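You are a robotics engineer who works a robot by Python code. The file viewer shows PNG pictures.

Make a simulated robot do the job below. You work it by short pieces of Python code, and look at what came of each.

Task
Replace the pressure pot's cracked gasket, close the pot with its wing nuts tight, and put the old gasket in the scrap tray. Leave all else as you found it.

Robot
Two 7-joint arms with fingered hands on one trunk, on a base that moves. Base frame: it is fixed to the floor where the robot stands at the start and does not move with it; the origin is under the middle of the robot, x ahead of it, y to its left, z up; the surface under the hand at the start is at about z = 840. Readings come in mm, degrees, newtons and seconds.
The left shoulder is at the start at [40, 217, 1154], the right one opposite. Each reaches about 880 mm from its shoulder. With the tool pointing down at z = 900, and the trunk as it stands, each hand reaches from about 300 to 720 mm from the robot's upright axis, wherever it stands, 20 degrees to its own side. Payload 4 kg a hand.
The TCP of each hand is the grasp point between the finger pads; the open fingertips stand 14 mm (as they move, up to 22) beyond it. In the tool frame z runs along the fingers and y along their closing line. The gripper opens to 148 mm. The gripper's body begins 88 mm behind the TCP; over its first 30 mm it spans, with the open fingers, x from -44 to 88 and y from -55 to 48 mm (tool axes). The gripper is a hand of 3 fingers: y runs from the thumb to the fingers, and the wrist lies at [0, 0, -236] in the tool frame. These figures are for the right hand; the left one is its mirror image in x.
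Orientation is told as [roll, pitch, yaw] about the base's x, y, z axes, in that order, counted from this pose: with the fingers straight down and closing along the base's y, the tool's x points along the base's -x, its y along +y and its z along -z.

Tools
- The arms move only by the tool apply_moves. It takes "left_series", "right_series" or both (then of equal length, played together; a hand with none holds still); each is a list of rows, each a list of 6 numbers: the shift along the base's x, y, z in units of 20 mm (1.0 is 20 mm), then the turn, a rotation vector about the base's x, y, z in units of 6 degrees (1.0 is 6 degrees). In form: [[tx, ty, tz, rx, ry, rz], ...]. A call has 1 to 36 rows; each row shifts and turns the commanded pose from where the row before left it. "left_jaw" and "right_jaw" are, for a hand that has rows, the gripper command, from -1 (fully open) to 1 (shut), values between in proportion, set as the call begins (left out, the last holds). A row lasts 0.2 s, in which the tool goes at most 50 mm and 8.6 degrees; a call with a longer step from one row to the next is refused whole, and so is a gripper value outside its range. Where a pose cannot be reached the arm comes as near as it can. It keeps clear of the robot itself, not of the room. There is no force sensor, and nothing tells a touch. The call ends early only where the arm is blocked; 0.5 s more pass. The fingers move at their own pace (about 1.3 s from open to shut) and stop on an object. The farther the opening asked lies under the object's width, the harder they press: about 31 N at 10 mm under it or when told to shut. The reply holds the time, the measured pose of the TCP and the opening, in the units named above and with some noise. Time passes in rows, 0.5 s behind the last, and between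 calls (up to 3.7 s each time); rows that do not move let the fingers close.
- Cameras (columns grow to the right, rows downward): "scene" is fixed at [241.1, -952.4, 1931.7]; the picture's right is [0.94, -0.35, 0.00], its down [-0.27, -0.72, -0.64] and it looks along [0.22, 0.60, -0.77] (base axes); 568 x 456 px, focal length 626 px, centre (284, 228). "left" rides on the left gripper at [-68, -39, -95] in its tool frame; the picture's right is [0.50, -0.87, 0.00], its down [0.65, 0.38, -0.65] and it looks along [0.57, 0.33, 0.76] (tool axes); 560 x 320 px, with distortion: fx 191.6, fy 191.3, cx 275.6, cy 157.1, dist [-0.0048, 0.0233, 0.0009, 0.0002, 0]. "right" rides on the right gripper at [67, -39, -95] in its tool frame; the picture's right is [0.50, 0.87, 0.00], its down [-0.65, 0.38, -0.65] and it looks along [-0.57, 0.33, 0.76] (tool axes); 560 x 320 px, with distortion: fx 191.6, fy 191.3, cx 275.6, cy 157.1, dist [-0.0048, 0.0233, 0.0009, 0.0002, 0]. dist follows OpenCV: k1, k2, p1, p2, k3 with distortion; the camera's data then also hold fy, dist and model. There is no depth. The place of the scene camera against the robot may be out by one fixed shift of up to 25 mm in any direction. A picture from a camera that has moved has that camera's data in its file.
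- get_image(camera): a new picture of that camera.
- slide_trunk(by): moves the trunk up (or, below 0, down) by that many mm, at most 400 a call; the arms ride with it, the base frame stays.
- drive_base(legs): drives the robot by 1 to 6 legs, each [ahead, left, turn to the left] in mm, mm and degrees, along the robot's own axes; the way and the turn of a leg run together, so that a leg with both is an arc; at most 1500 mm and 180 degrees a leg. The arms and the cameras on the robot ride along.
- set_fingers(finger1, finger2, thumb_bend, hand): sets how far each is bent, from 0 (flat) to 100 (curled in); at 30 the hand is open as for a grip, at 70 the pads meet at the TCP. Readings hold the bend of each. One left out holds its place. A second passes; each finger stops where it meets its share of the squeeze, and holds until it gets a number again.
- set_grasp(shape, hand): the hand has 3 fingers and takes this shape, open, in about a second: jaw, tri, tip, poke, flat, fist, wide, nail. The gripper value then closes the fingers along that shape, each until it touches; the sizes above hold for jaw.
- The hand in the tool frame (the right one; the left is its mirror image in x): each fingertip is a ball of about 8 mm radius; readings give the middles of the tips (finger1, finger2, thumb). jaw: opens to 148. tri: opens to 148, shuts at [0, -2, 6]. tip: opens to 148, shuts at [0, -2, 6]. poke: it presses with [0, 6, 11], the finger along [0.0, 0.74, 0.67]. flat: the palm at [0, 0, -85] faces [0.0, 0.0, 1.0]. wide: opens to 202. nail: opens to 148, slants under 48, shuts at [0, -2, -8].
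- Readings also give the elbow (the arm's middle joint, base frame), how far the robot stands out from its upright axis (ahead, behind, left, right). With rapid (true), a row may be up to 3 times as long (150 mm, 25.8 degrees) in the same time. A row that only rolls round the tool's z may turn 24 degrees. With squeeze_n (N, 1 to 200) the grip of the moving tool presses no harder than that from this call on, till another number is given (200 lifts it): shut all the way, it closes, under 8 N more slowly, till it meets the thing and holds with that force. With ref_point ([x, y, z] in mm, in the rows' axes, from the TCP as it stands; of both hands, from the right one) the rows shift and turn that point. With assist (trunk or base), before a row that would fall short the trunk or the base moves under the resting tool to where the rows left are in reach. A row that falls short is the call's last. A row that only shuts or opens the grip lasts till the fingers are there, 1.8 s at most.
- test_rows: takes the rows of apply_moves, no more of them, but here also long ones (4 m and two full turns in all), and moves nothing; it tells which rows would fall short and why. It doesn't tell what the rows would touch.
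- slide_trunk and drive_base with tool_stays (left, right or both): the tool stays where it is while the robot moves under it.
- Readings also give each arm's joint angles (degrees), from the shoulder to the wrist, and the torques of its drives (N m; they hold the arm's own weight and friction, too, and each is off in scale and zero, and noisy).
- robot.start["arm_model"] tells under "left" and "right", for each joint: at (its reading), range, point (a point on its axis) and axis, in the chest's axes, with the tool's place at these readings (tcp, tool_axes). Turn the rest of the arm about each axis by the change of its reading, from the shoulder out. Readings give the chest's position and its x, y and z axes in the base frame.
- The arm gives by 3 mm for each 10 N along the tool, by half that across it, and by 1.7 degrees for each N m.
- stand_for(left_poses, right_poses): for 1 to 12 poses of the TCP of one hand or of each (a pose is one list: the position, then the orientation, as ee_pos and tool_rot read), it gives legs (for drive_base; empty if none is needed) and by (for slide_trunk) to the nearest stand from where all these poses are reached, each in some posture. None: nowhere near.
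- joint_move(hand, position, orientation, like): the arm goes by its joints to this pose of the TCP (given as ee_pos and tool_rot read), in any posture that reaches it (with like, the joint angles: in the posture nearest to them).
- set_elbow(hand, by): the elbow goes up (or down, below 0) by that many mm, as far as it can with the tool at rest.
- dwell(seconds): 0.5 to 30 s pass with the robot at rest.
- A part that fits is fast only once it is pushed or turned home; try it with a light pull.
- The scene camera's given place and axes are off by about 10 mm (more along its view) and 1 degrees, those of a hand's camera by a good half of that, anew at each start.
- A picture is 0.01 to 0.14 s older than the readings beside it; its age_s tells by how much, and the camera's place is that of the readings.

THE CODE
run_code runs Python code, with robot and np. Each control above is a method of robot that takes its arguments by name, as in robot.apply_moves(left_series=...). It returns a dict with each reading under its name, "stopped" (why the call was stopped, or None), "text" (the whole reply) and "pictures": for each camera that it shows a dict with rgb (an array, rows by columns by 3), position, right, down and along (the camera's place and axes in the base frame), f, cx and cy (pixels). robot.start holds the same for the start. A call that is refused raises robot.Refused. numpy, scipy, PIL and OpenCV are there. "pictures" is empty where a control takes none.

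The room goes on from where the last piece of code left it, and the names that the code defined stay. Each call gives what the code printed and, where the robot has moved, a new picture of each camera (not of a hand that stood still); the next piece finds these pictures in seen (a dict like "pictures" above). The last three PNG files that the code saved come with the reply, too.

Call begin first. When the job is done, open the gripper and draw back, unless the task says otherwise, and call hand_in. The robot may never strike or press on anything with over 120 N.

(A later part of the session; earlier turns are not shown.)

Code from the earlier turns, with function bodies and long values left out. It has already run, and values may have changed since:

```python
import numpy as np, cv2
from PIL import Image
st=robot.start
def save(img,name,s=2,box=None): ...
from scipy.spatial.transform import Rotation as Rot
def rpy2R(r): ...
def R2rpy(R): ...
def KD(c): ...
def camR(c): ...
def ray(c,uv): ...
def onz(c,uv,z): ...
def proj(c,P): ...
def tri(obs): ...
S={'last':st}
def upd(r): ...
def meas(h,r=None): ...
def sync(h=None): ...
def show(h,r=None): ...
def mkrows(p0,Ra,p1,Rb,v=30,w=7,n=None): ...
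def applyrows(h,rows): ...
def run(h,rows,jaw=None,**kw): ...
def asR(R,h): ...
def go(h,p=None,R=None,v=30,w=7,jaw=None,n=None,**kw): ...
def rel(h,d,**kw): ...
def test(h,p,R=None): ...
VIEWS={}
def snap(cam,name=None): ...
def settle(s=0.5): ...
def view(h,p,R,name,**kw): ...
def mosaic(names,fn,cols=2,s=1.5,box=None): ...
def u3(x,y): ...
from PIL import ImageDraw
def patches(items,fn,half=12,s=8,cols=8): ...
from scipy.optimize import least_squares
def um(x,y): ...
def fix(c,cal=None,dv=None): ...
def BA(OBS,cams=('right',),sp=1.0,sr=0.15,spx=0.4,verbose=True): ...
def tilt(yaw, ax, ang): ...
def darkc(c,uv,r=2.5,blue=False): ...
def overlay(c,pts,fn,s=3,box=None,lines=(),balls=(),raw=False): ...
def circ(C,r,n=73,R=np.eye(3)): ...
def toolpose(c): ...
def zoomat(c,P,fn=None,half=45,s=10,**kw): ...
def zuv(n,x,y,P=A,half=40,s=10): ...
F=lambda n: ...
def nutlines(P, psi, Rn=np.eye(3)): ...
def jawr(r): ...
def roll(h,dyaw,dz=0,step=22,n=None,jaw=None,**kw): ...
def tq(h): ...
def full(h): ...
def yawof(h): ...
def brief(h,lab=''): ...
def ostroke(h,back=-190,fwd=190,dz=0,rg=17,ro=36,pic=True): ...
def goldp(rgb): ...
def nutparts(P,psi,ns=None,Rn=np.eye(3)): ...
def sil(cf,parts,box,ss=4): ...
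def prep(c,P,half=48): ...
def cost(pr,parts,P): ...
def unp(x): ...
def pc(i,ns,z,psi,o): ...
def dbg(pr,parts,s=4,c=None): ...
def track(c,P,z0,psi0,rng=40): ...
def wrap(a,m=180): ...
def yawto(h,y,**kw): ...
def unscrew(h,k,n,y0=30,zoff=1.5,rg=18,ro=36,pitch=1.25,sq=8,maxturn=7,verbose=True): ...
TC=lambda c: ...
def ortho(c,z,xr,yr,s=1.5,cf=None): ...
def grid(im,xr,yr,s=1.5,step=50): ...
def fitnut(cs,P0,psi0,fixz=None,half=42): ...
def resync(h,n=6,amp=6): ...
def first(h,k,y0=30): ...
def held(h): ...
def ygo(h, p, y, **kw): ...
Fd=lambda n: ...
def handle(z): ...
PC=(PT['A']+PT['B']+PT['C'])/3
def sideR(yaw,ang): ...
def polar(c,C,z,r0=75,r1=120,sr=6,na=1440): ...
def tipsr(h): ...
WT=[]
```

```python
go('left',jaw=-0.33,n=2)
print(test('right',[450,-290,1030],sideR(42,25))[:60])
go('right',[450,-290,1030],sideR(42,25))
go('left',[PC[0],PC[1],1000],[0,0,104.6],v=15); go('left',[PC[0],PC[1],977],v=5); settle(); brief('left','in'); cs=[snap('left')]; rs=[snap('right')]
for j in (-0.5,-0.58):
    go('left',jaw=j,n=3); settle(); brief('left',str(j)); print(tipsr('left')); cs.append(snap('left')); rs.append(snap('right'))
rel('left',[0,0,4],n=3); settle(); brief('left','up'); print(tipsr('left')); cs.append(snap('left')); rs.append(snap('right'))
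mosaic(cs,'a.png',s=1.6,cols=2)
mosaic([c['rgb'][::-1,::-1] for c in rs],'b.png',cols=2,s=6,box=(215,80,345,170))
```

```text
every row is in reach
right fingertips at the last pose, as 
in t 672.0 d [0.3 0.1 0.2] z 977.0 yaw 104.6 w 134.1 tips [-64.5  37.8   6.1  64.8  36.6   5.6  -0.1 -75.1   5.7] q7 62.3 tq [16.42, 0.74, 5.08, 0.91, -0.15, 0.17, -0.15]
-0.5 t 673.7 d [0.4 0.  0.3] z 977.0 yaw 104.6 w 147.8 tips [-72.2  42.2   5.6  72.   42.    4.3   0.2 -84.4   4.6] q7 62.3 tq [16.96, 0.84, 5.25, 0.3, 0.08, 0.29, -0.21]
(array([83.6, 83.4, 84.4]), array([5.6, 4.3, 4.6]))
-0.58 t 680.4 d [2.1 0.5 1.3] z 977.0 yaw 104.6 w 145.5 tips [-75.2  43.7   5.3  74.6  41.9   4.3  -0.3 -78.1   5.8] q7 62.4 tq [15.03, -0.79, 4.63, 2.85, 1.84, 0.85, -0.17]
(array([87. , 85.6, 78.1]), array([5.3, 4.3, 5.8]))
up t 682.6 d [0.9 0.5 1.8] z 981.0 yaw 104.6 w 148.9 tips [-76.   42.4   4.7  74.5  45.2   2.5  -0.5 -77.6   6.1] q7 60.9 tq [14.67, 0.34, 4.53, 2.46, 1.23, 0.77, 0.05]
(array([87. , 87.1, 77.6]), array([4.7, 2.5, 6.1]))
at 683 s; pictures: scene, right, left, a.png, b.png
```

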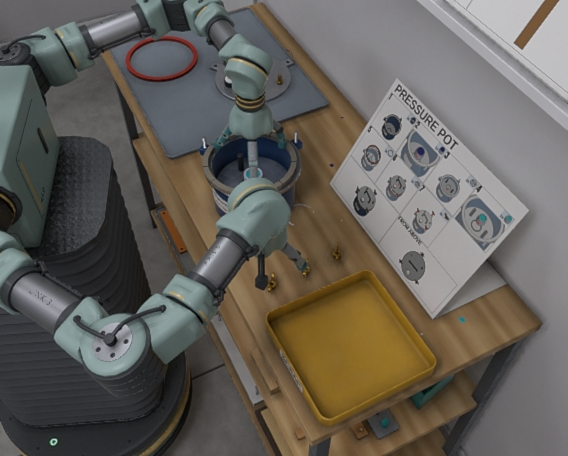

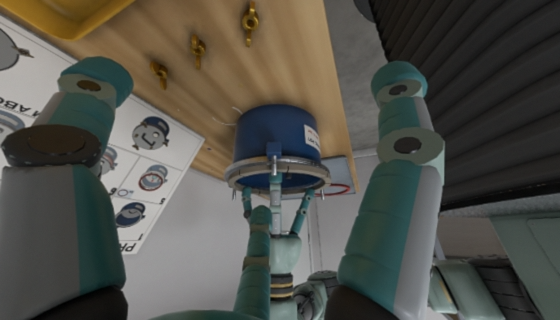

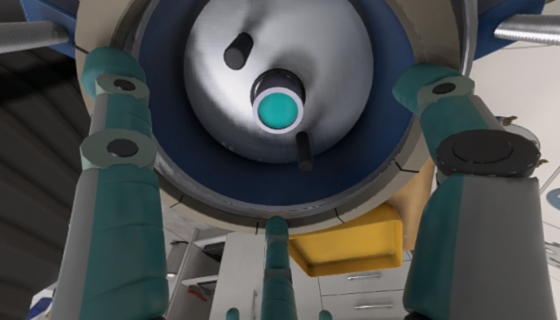

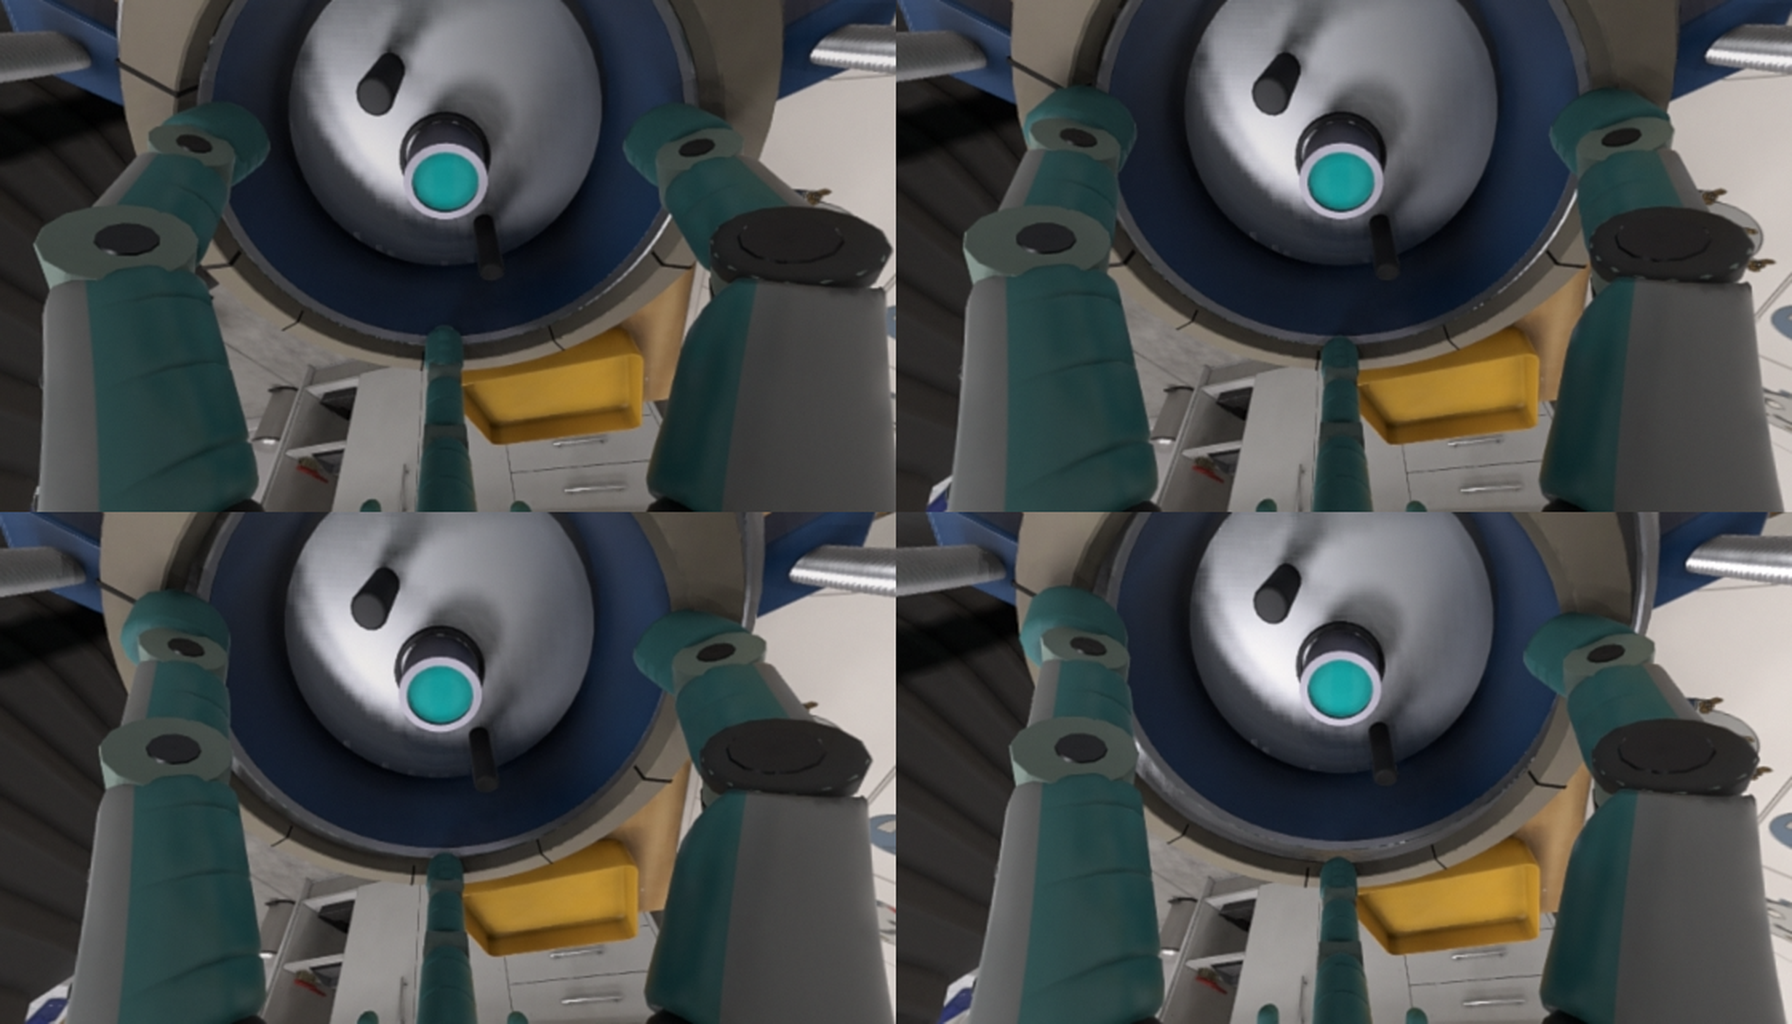

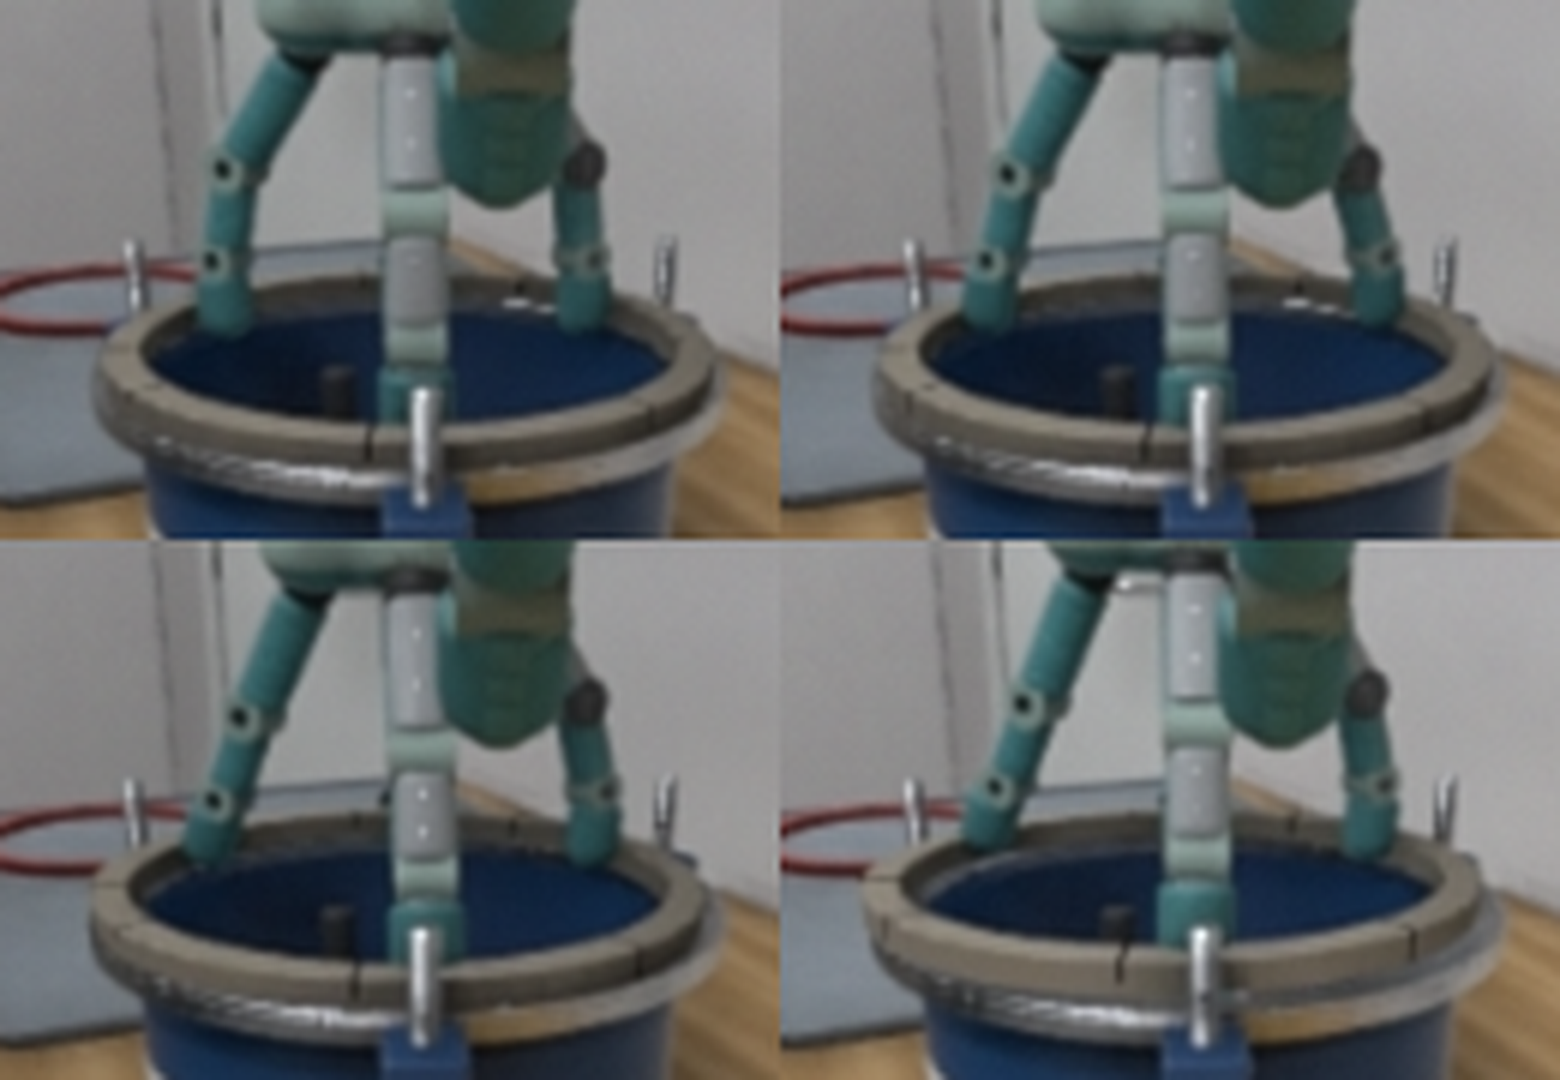

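```python
def jac(h,r=None):
    r=r or S['last']; M=st['arm_model'][h]; q=np.array(r[h+'_joint angles'])-M['at']
    R=np.eye(3); t=np.zeros(3); pts=[];axs=[]
    for i in range(7):
        p=R@np.array(M['point'][i])+t; a=R@np.array(M['axis'][i]); pts.append(p); axs.append(a)
        Ri=Rot.from_rotvec(a*q[i],degrees=True).as_matrix(); R=Ri@R; t=Ri@(t-p)+p
    tcp=R@np.array(M['tcp'])+t; Cx=np.array(r['chest axes']).T
    J=np.array([np.r_[Cx@np.cross(a,tcp-p)/1000,Cx@a] for p,a in zip(pts,axs)])
    return J,Cx@tcp+r['chest position']
def wrench(h,t0,t1=None,forceonly=False):
    J,_=jac(h); d=-(np.array(tq(h) if t1 is None else t1)-np.array(t0)); w=1/np.array([.5,.6,.35,.35,.1,.1,.05])
    A=J*w[:,None]
    if forceonly: return np.linalg.lstsq(A[:,:3],d*w,rcond=None)[0]
    A=np.vstack([A,np.diag([0,0,0,1,1,1])/0.5]); return np.linalg.lstsq(A,np.r_[d*w,np.zeros(6)],rcond=None)[0]
print(jac('left')[1],meas('left')[0])
t0=[16.7,0.8,5.15,0.6,-0.15,0.15,-0.15]
print(wrench('left',t0),wrench('left',t0,forceonly=True)); print(S['last']['left_bend'])
save(snap('left'),'a.png',3)
save(snap('scene'),'b.png',7,(190,110,320,230))
```

```text
[515.5 -22.9 986.4] [519.6 -24.1 982.8]
[ 6.7 -0.6  2.9  0.5  0.2 -0.2] [5.7 0.7 2.4]
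[25.0, 25.0, 31.0]
at 686 s; pictures: a.png, b.png
```

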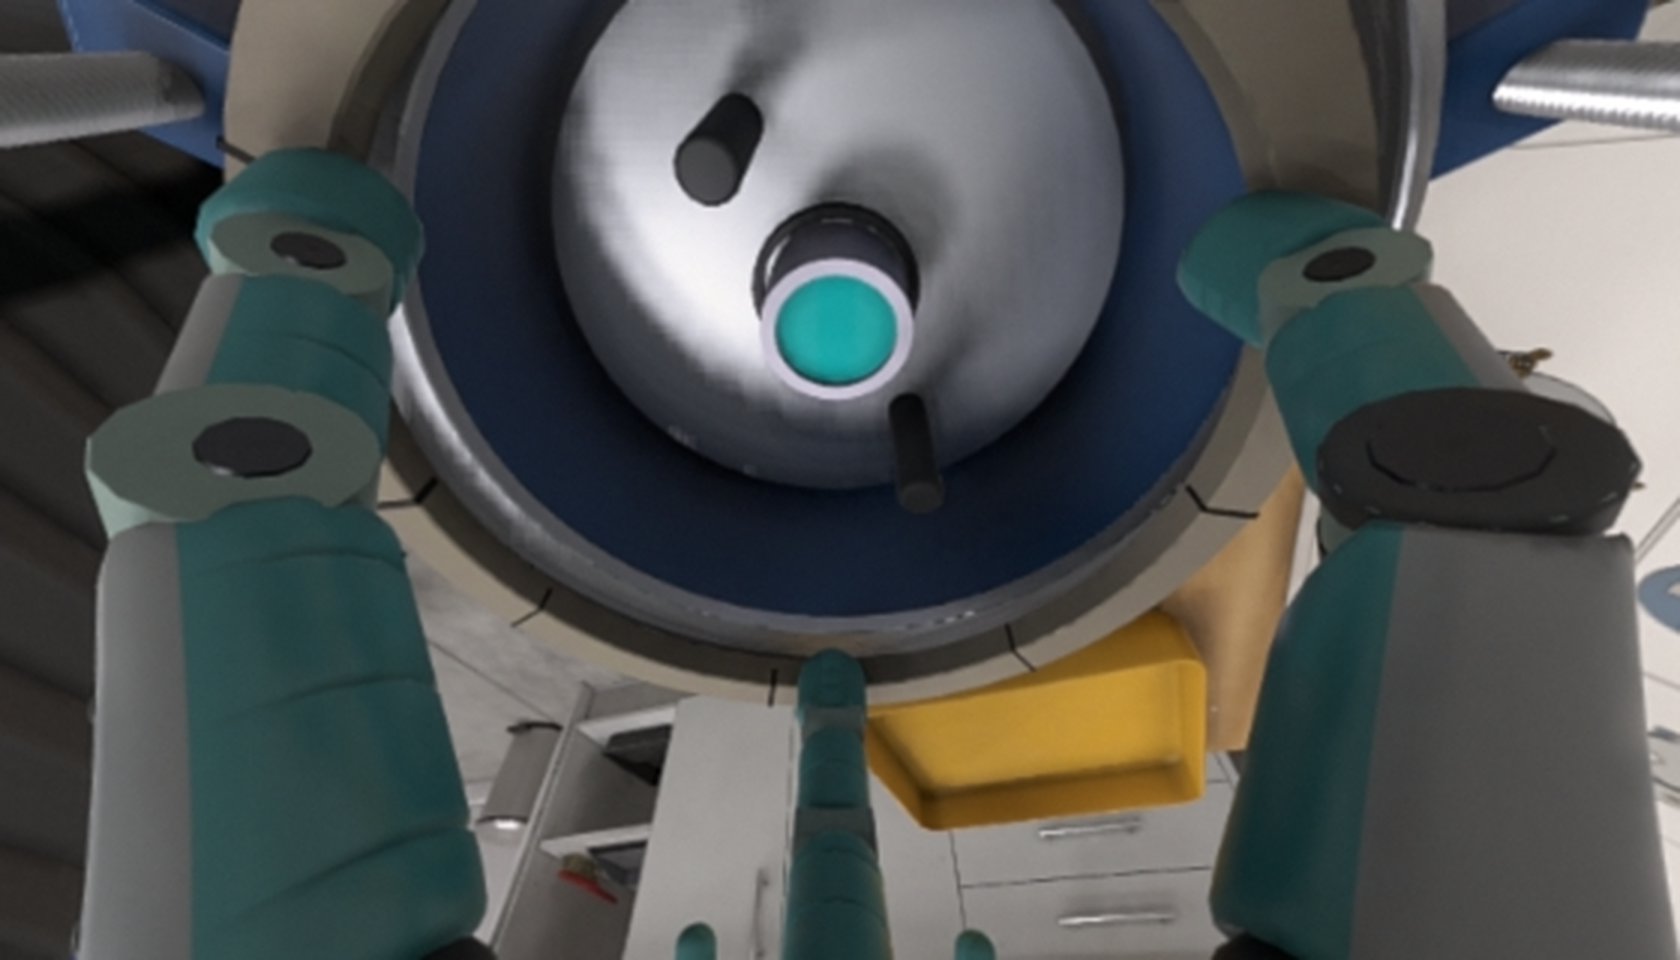

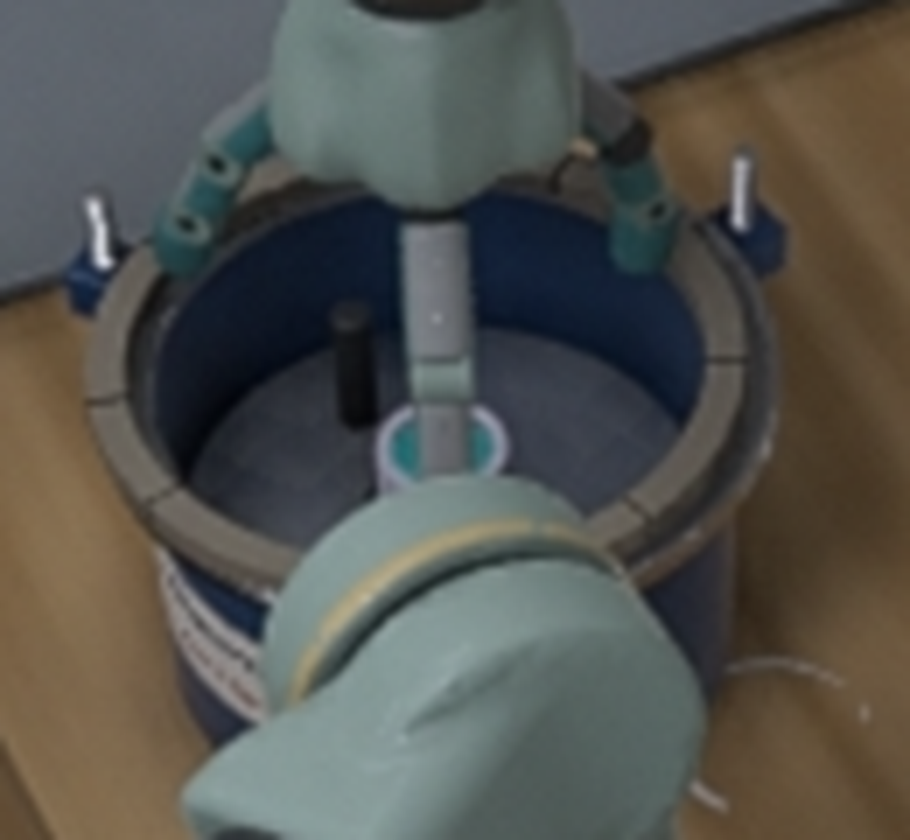

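```python
cs=[];rs=[]
for dz in (3,4):
    rel('left',[0,0,dz],n=3); brief('left','up'); print(tipsr('left'),wrench('left',t0,forceonly=True),S['last']['left_bend']); cs.append(snap('left')); rs.append(snap('right'))
mosaic(cs,'a.png',s=1.6,cols=2)
mosaic([c['rgb'][::-1,::-1] for c in rs],'b.png',cols=2,s=6,box=(215,80,345,170))
```

```text
up t 688.9 d [ 0.4  1.7 -0.6] z 984.0 yaw 104.6 w 149.8 tips [-75.   43.4   4.2  74.5  45.2   2.5  -0.6 -78.    5. ] q7 61.7 tq [16.79, 0.18, 5.25, 0.58, -0.31, -0.1, -0.18]
(array([86.7, 87.1, 78. ]), array([4.2, 2.5, 5. ])) [-0.7  1.1  0.4] [26.0, 25.0, 32.0]
up t 690.5 d [-1.9  2.2 -1.9] z 988.0 yaw 104.6 w 150.6 tips [-74.8  44.5   3.2  74.5  45.2   2.5   0.9 -76.5   6.7] q7 61.9 tq [16.8, 0.54, 5.36, 0.3, -0.16, 0.07, -0.17]
(array([87. , 87.1, 76.5]), array([3.2, 2.5, 6.7])) [-0.1  0.5 -0.3] [26.0, 24.0, 32.0]
at 691 s; pictures: scene, left, a.png, b.png
```

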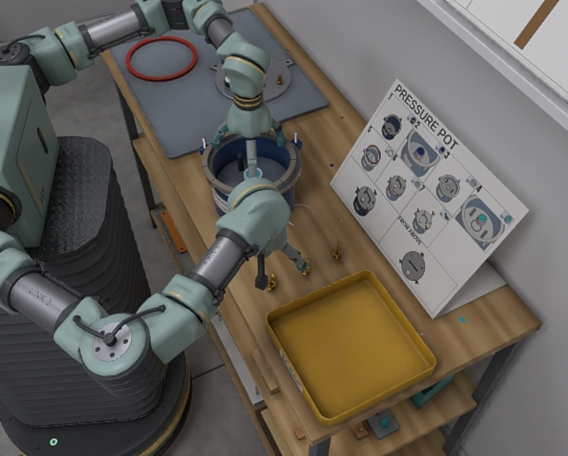

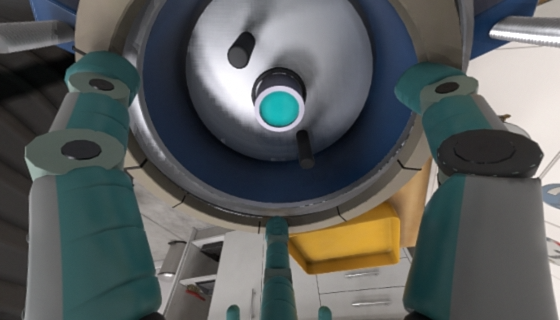

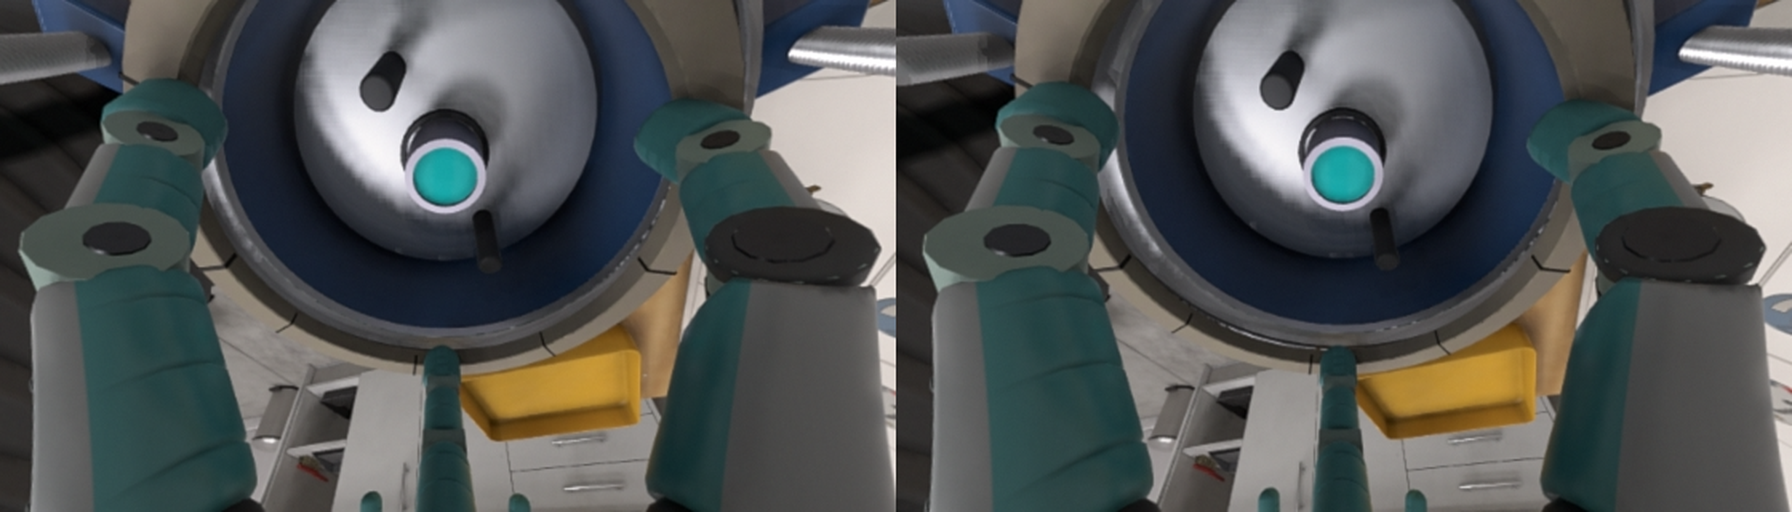

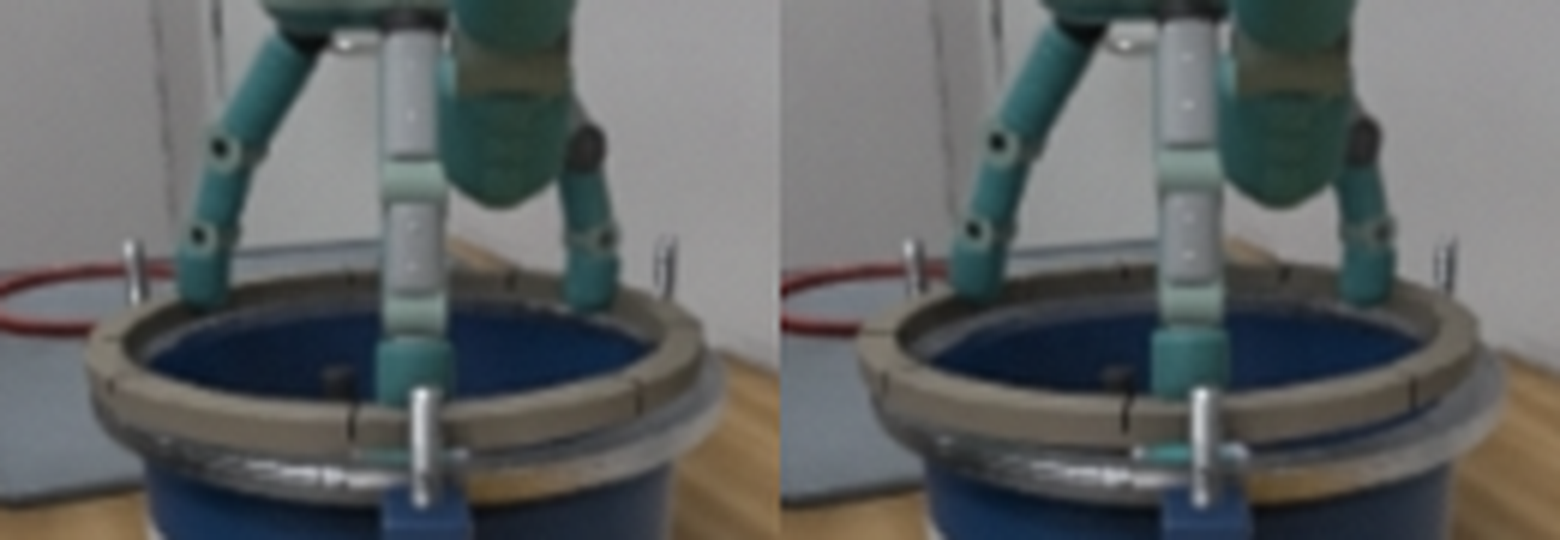

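```python
cs=[];rs=[]
go('left',[PC[0]+4,PC[1]+1,1025],v=6); brief('left','up'); print(tipsr('left')); cs.append(snap('left')); rs.append(snap('right'))
settle(2); cs.append(snap('left')); rs.append(snap('right')); print(tipsr('left'))
if tipsr('left')[0].sum()<256:
    go('left',[465,305,1025],v=18); print(tipsr('left')); cs.append(snap('left'))
    go('left',[465,305,875],v=15); settle(); brief('left'); print(tipsr('left')); cs.append(snap('left'))
mosaic(cs,'a.png',s=1.6,cols=2)
mosaic([c['rgb'][::-1,::-1] for c in rs],'b.png',cols=2,s=6,box=(215,70,345,160))
```

```text
up t 694.9 d [0.1 0.9 0. ] z 1025.0 yaw 104.6 w 148.2 tips [-76.3  43.8   2.4  76.2  44.2   3.9  -0.1 -76.7   5. ] q7 58.3 tq [17.16, 0.17, 5.25, -0.16, -0.14, 0.09, -0.13]
(array([88. , 88.1, 76.7]), array([2.4, 3.9, 5. ]))
(array([87.4, 87.5, 76.7]), array([2. , 2.8, 5. ]))
(array([87. , 87.5, 87.8]), array([2.4, 2.8, 2.9]))
 t 705.7 d [ 0.3  0.3 -0.6] z 875.0 yaw 104.6 w 158.7 tips [-75.3  43.5   2.4  75.6  44.    2.8   0.1 -87.8   2.9] q7 40.0 tq [9.09, -0.04, 4.91, 2.05, -0.21, 0.11, -0.1]
(array([87. , 87.5, 87.8]), array([2.4, 2.8, 2.9]))
at 706 s; pictures: scene, left, a.png, b.png
```

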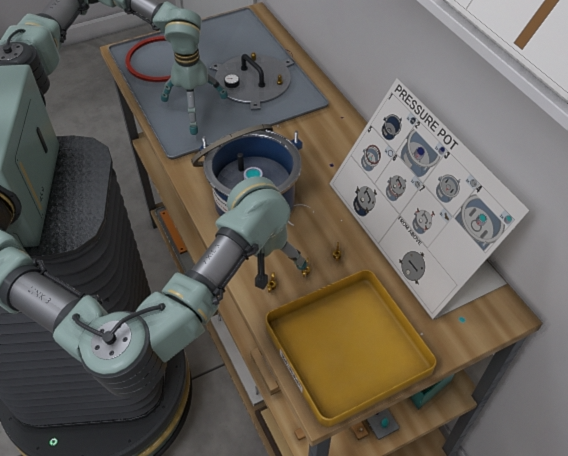

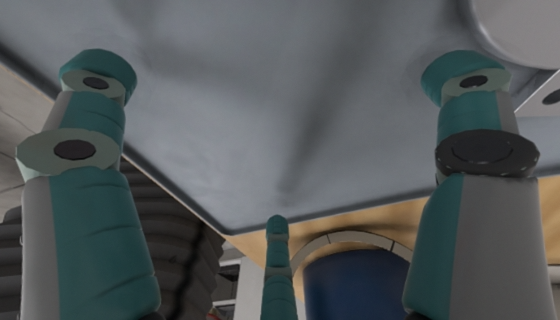

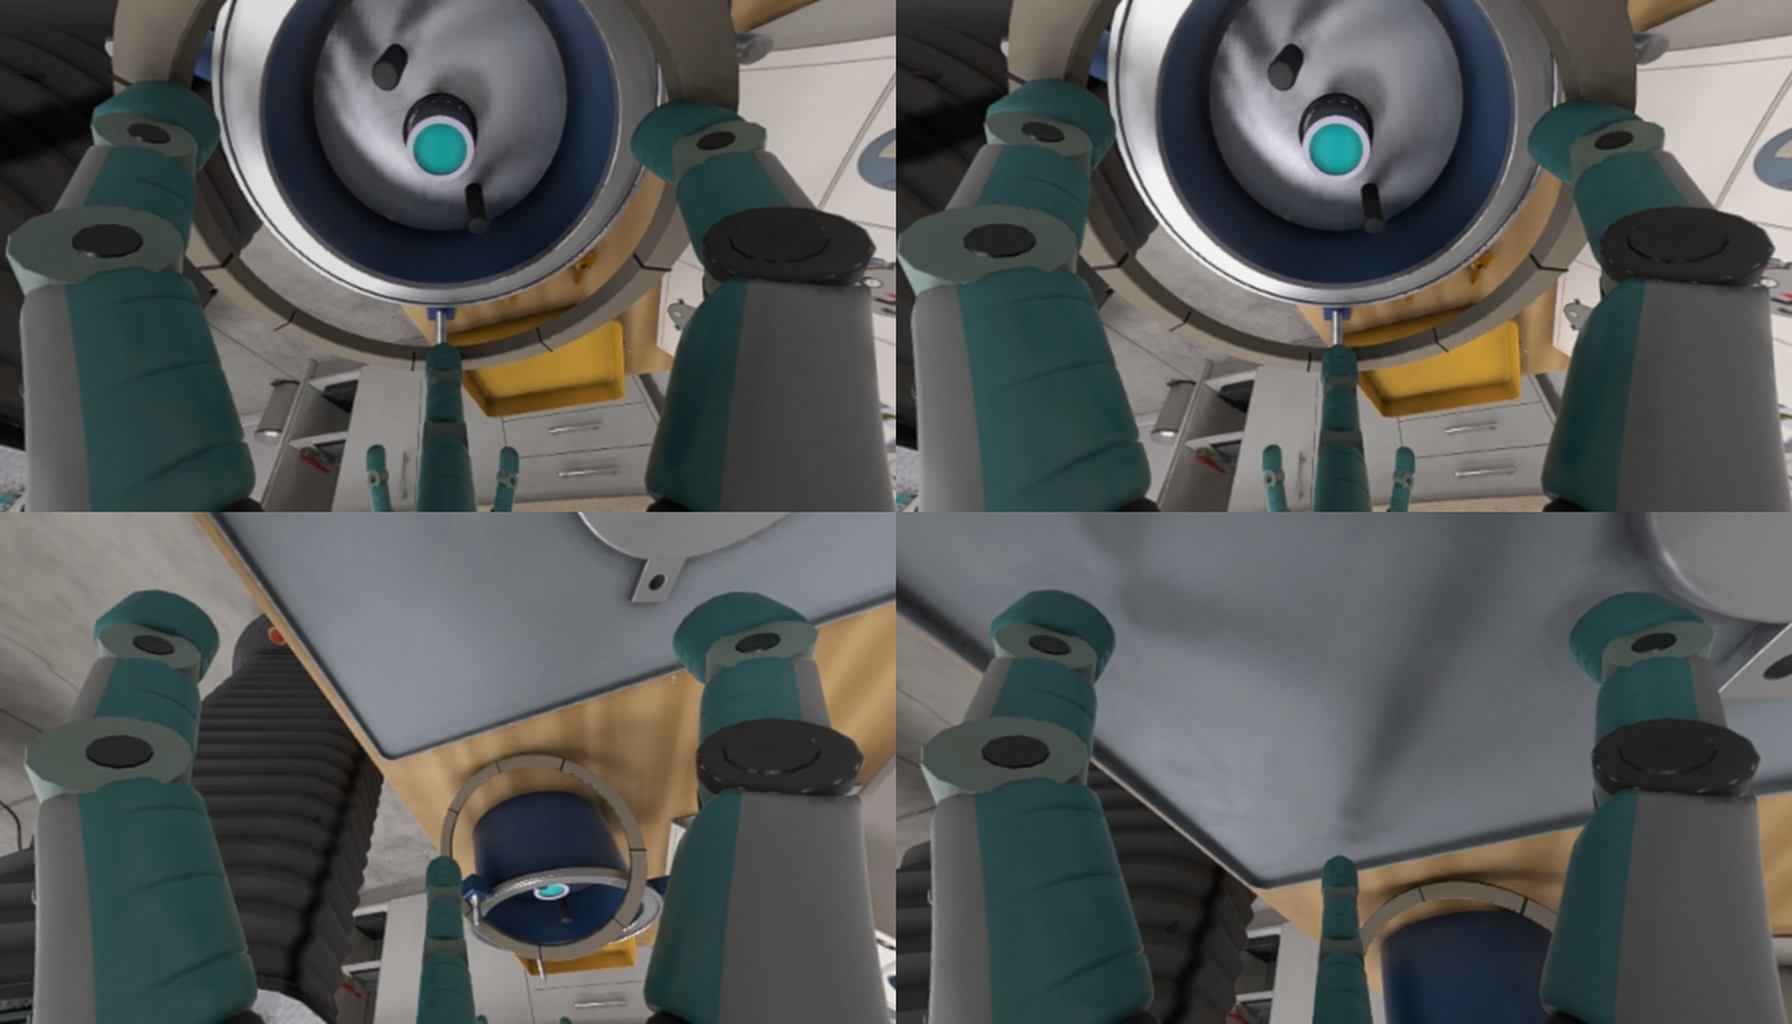

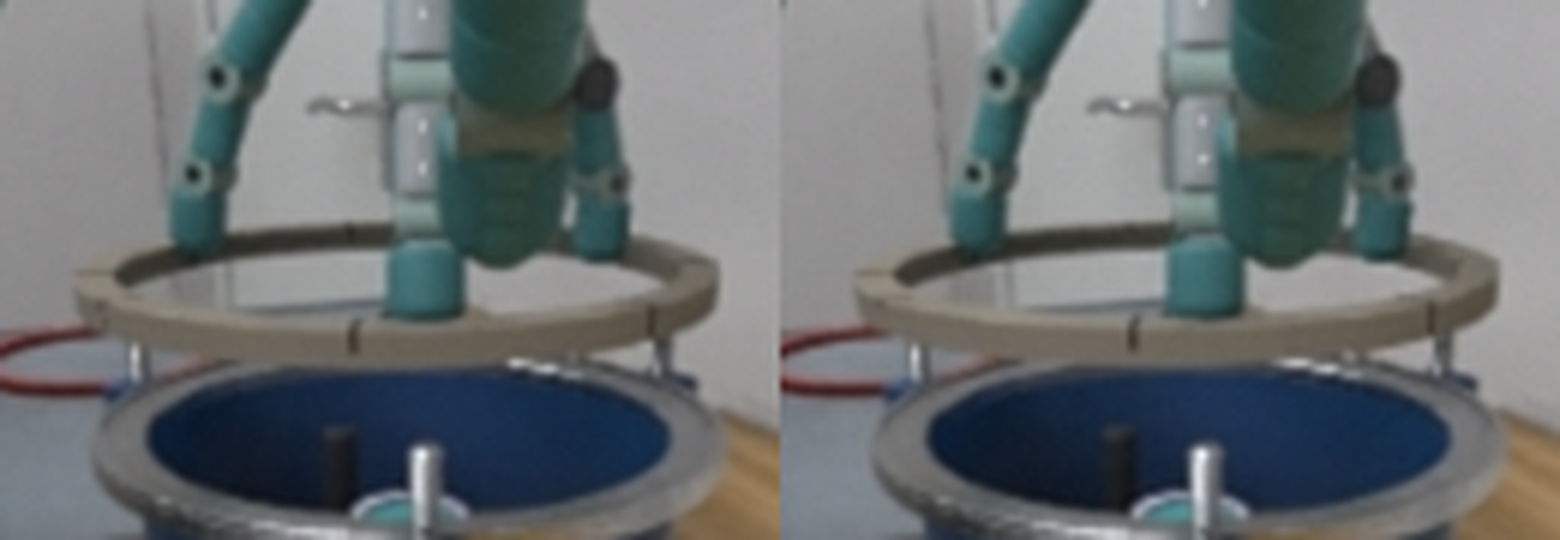

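```python
go('left',[465,305,1000],v=25)
upd(robot.set_grasp(shape='jaw',hand='left'))
view('left',[480,290,1000],None,'g0')
ygo('left',[420,240,1060],150); view('left',[420,240,1060],None,'g1')
ygo('left',[580,200,1070],70); view('left',[580,200,1070],None,'g2')
snap('right','g3'); snap('scene','g4')
mosaic(['g0','g1','g2','g3'],'a.png',s=2.6,box=(130,30,450,260))
save(VIEWS['g4'],'b.png',7,(180,105,320,235))
```

```text
g0 [479.4 290.6 997.7] [  0.4   0.2 104.4] camoff [-68.1 -39.8 -97.8] base [0.5 1.3 2.8] [111.9, 75.7, -100.0, 115.8, -121.4, 120.7, 28.9]
g1 [ 421.3  240.6 1060.2] [  0.    0.2 149.5] camoff [-68.9 -39.4 -93. ] base [-1.4  1.3 -2. ] [113.8, 71.8, -87.6, 126.6, -117.7, 132.6, 84.1]
g2 [ 580.7  199.8 1069.7] [ 0.1  0.1 69.9] camoff [-68.6 -39.6 -94. ] base [ 1.1  1.3 -1. ] [116.8, 52.4, -103.6, 89.8, -115.3, 120.9, -9.6]
at 716 s; pictures: scene, left, a.png, b.png
```

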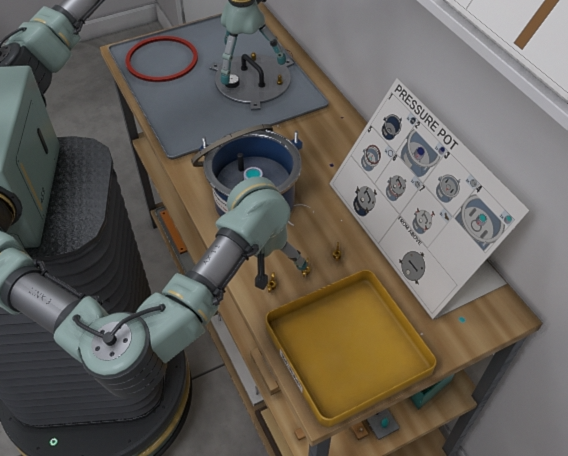

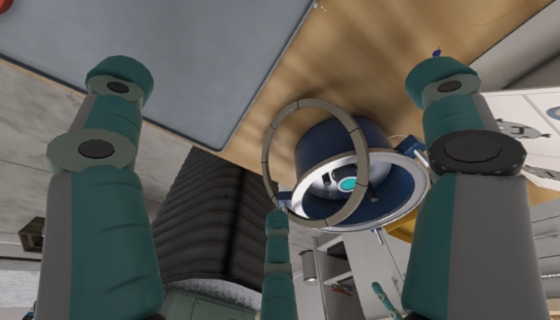

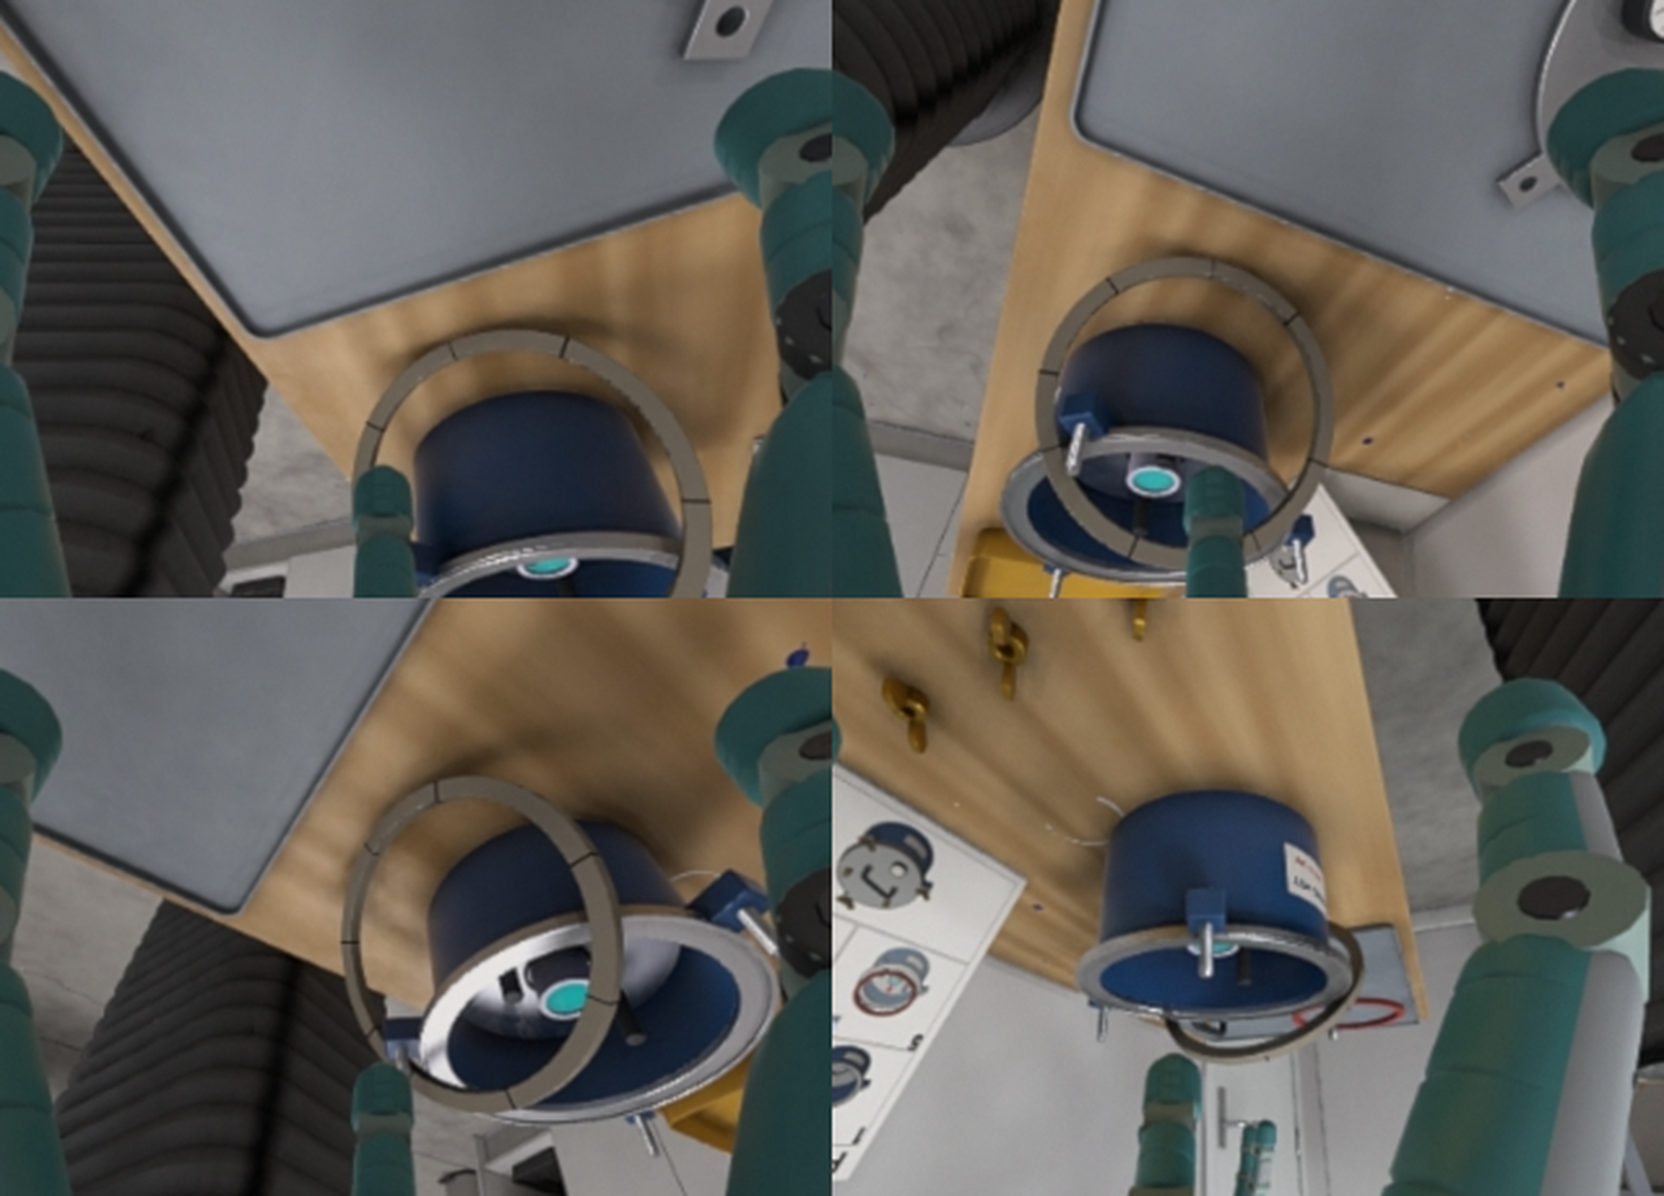

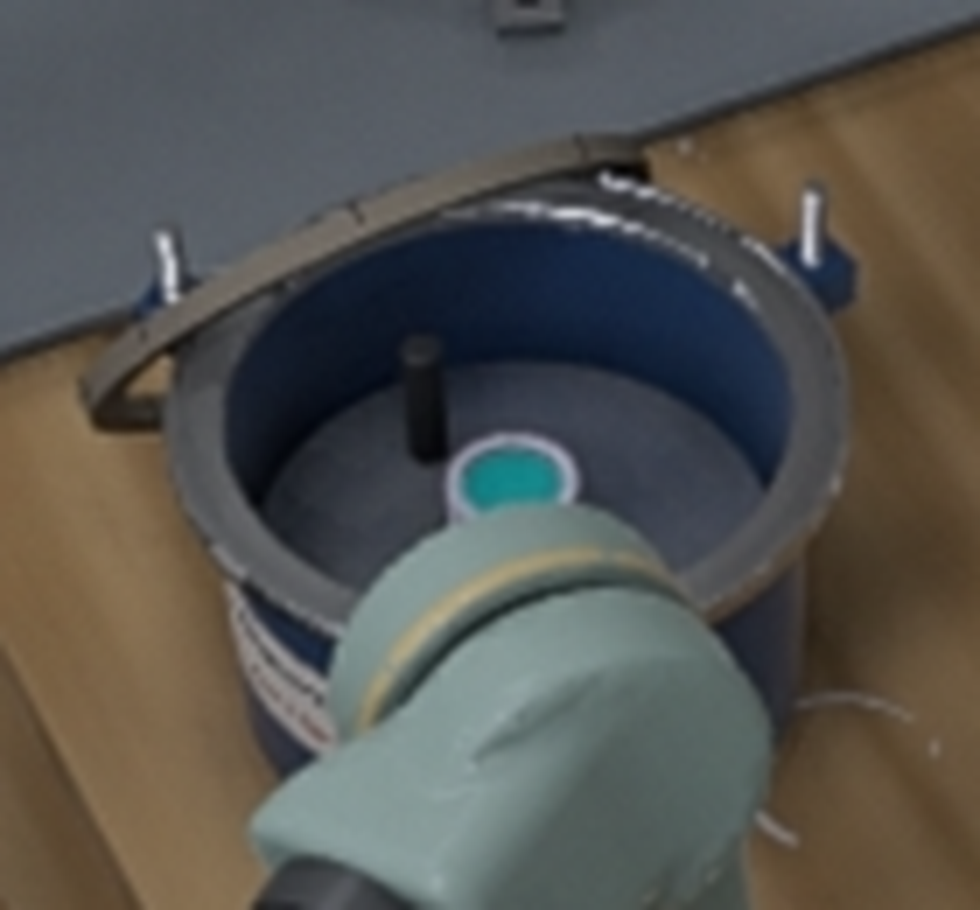

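```python
def ug(x,y): return ((x%832+.5)/2.6-.5+130,(y%598+.5)/2.6-.5+30)
RP={'g1':[(1113,285),(1214,268),(1290,317),(1317,463),(1255,541),(1133,547),(1053,447),(1048,372)],
'g2':[(437,791),(583,859),(603,1001),(510,1099),(376,1038),(349,942),(371,850)],
'g0':[(453,350),(566,346),(696,501),(374,426)]}
def ringR(a,b): return Rot.from_euler('zy',[0,0]).as_matrix()@Rot.from_rotvec([a,b,0],degrees=True).as_matrix()
def rres(x):
    R=ringR(x[3],x[4]); n=R[:,2]; out=[]
    for k,pts in RP.items():
        for q in pts:
            o,d=ray(F(k),ug(*q)); P=o+d*((x[:3]-o)@n)/(d@n); out.append(np.linalg.norm(P-x[:3])-97)
    return np.array(out)
s=least_squares(rres,[490,80,925,-50,-10]); print(s.x,s.fun)
RC=s.x[:3]; RR=ringR(*s.x[3:]); nrm=RR[:,2]; up=np.array([0,0,1.])-nrm*nrm[2]; up/=np.linalg.norm(up); tang=np.cross(up,nrm)
print('normal',np.round(nrm,3).tolist(),'tilt',np.degrees(np.arccos(nrm[2])),'top',RC+97*up,'foot',RC-103*up-9*nrm,'tangent dir',np.degrees(np.arctan2(tang[1],tang[0])))
ims=[np.array(overlay(VIEWS[n],[RC+97*up],None,2.6,(130,30,450,260),lines=[circ(RC,91,R=RR),circ(RC,103,R=RR)])) for n in ('g0','g1','g2','g3')]
mosaic(ims,'a.png',s=1)
```

```text
[502.9  78.5 929.6 -56.4  -8.3] [ 1.2  2.1  0.8 -0.2  0.1 -0.2 -1.4  1.7  0.9  0.1  1.6  0.9  0.9 -1.5 -0.9 -1.  -0.4  0.5  0.8]
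normal [-0.122, 0.83, 0.545] tilt 56.975248235236755 top [ 510.6   26.2 1010.9] foot [495.8 126.5 838.3] tangent dir -171.6565694592138
at 716 s; pictures: a.png
```

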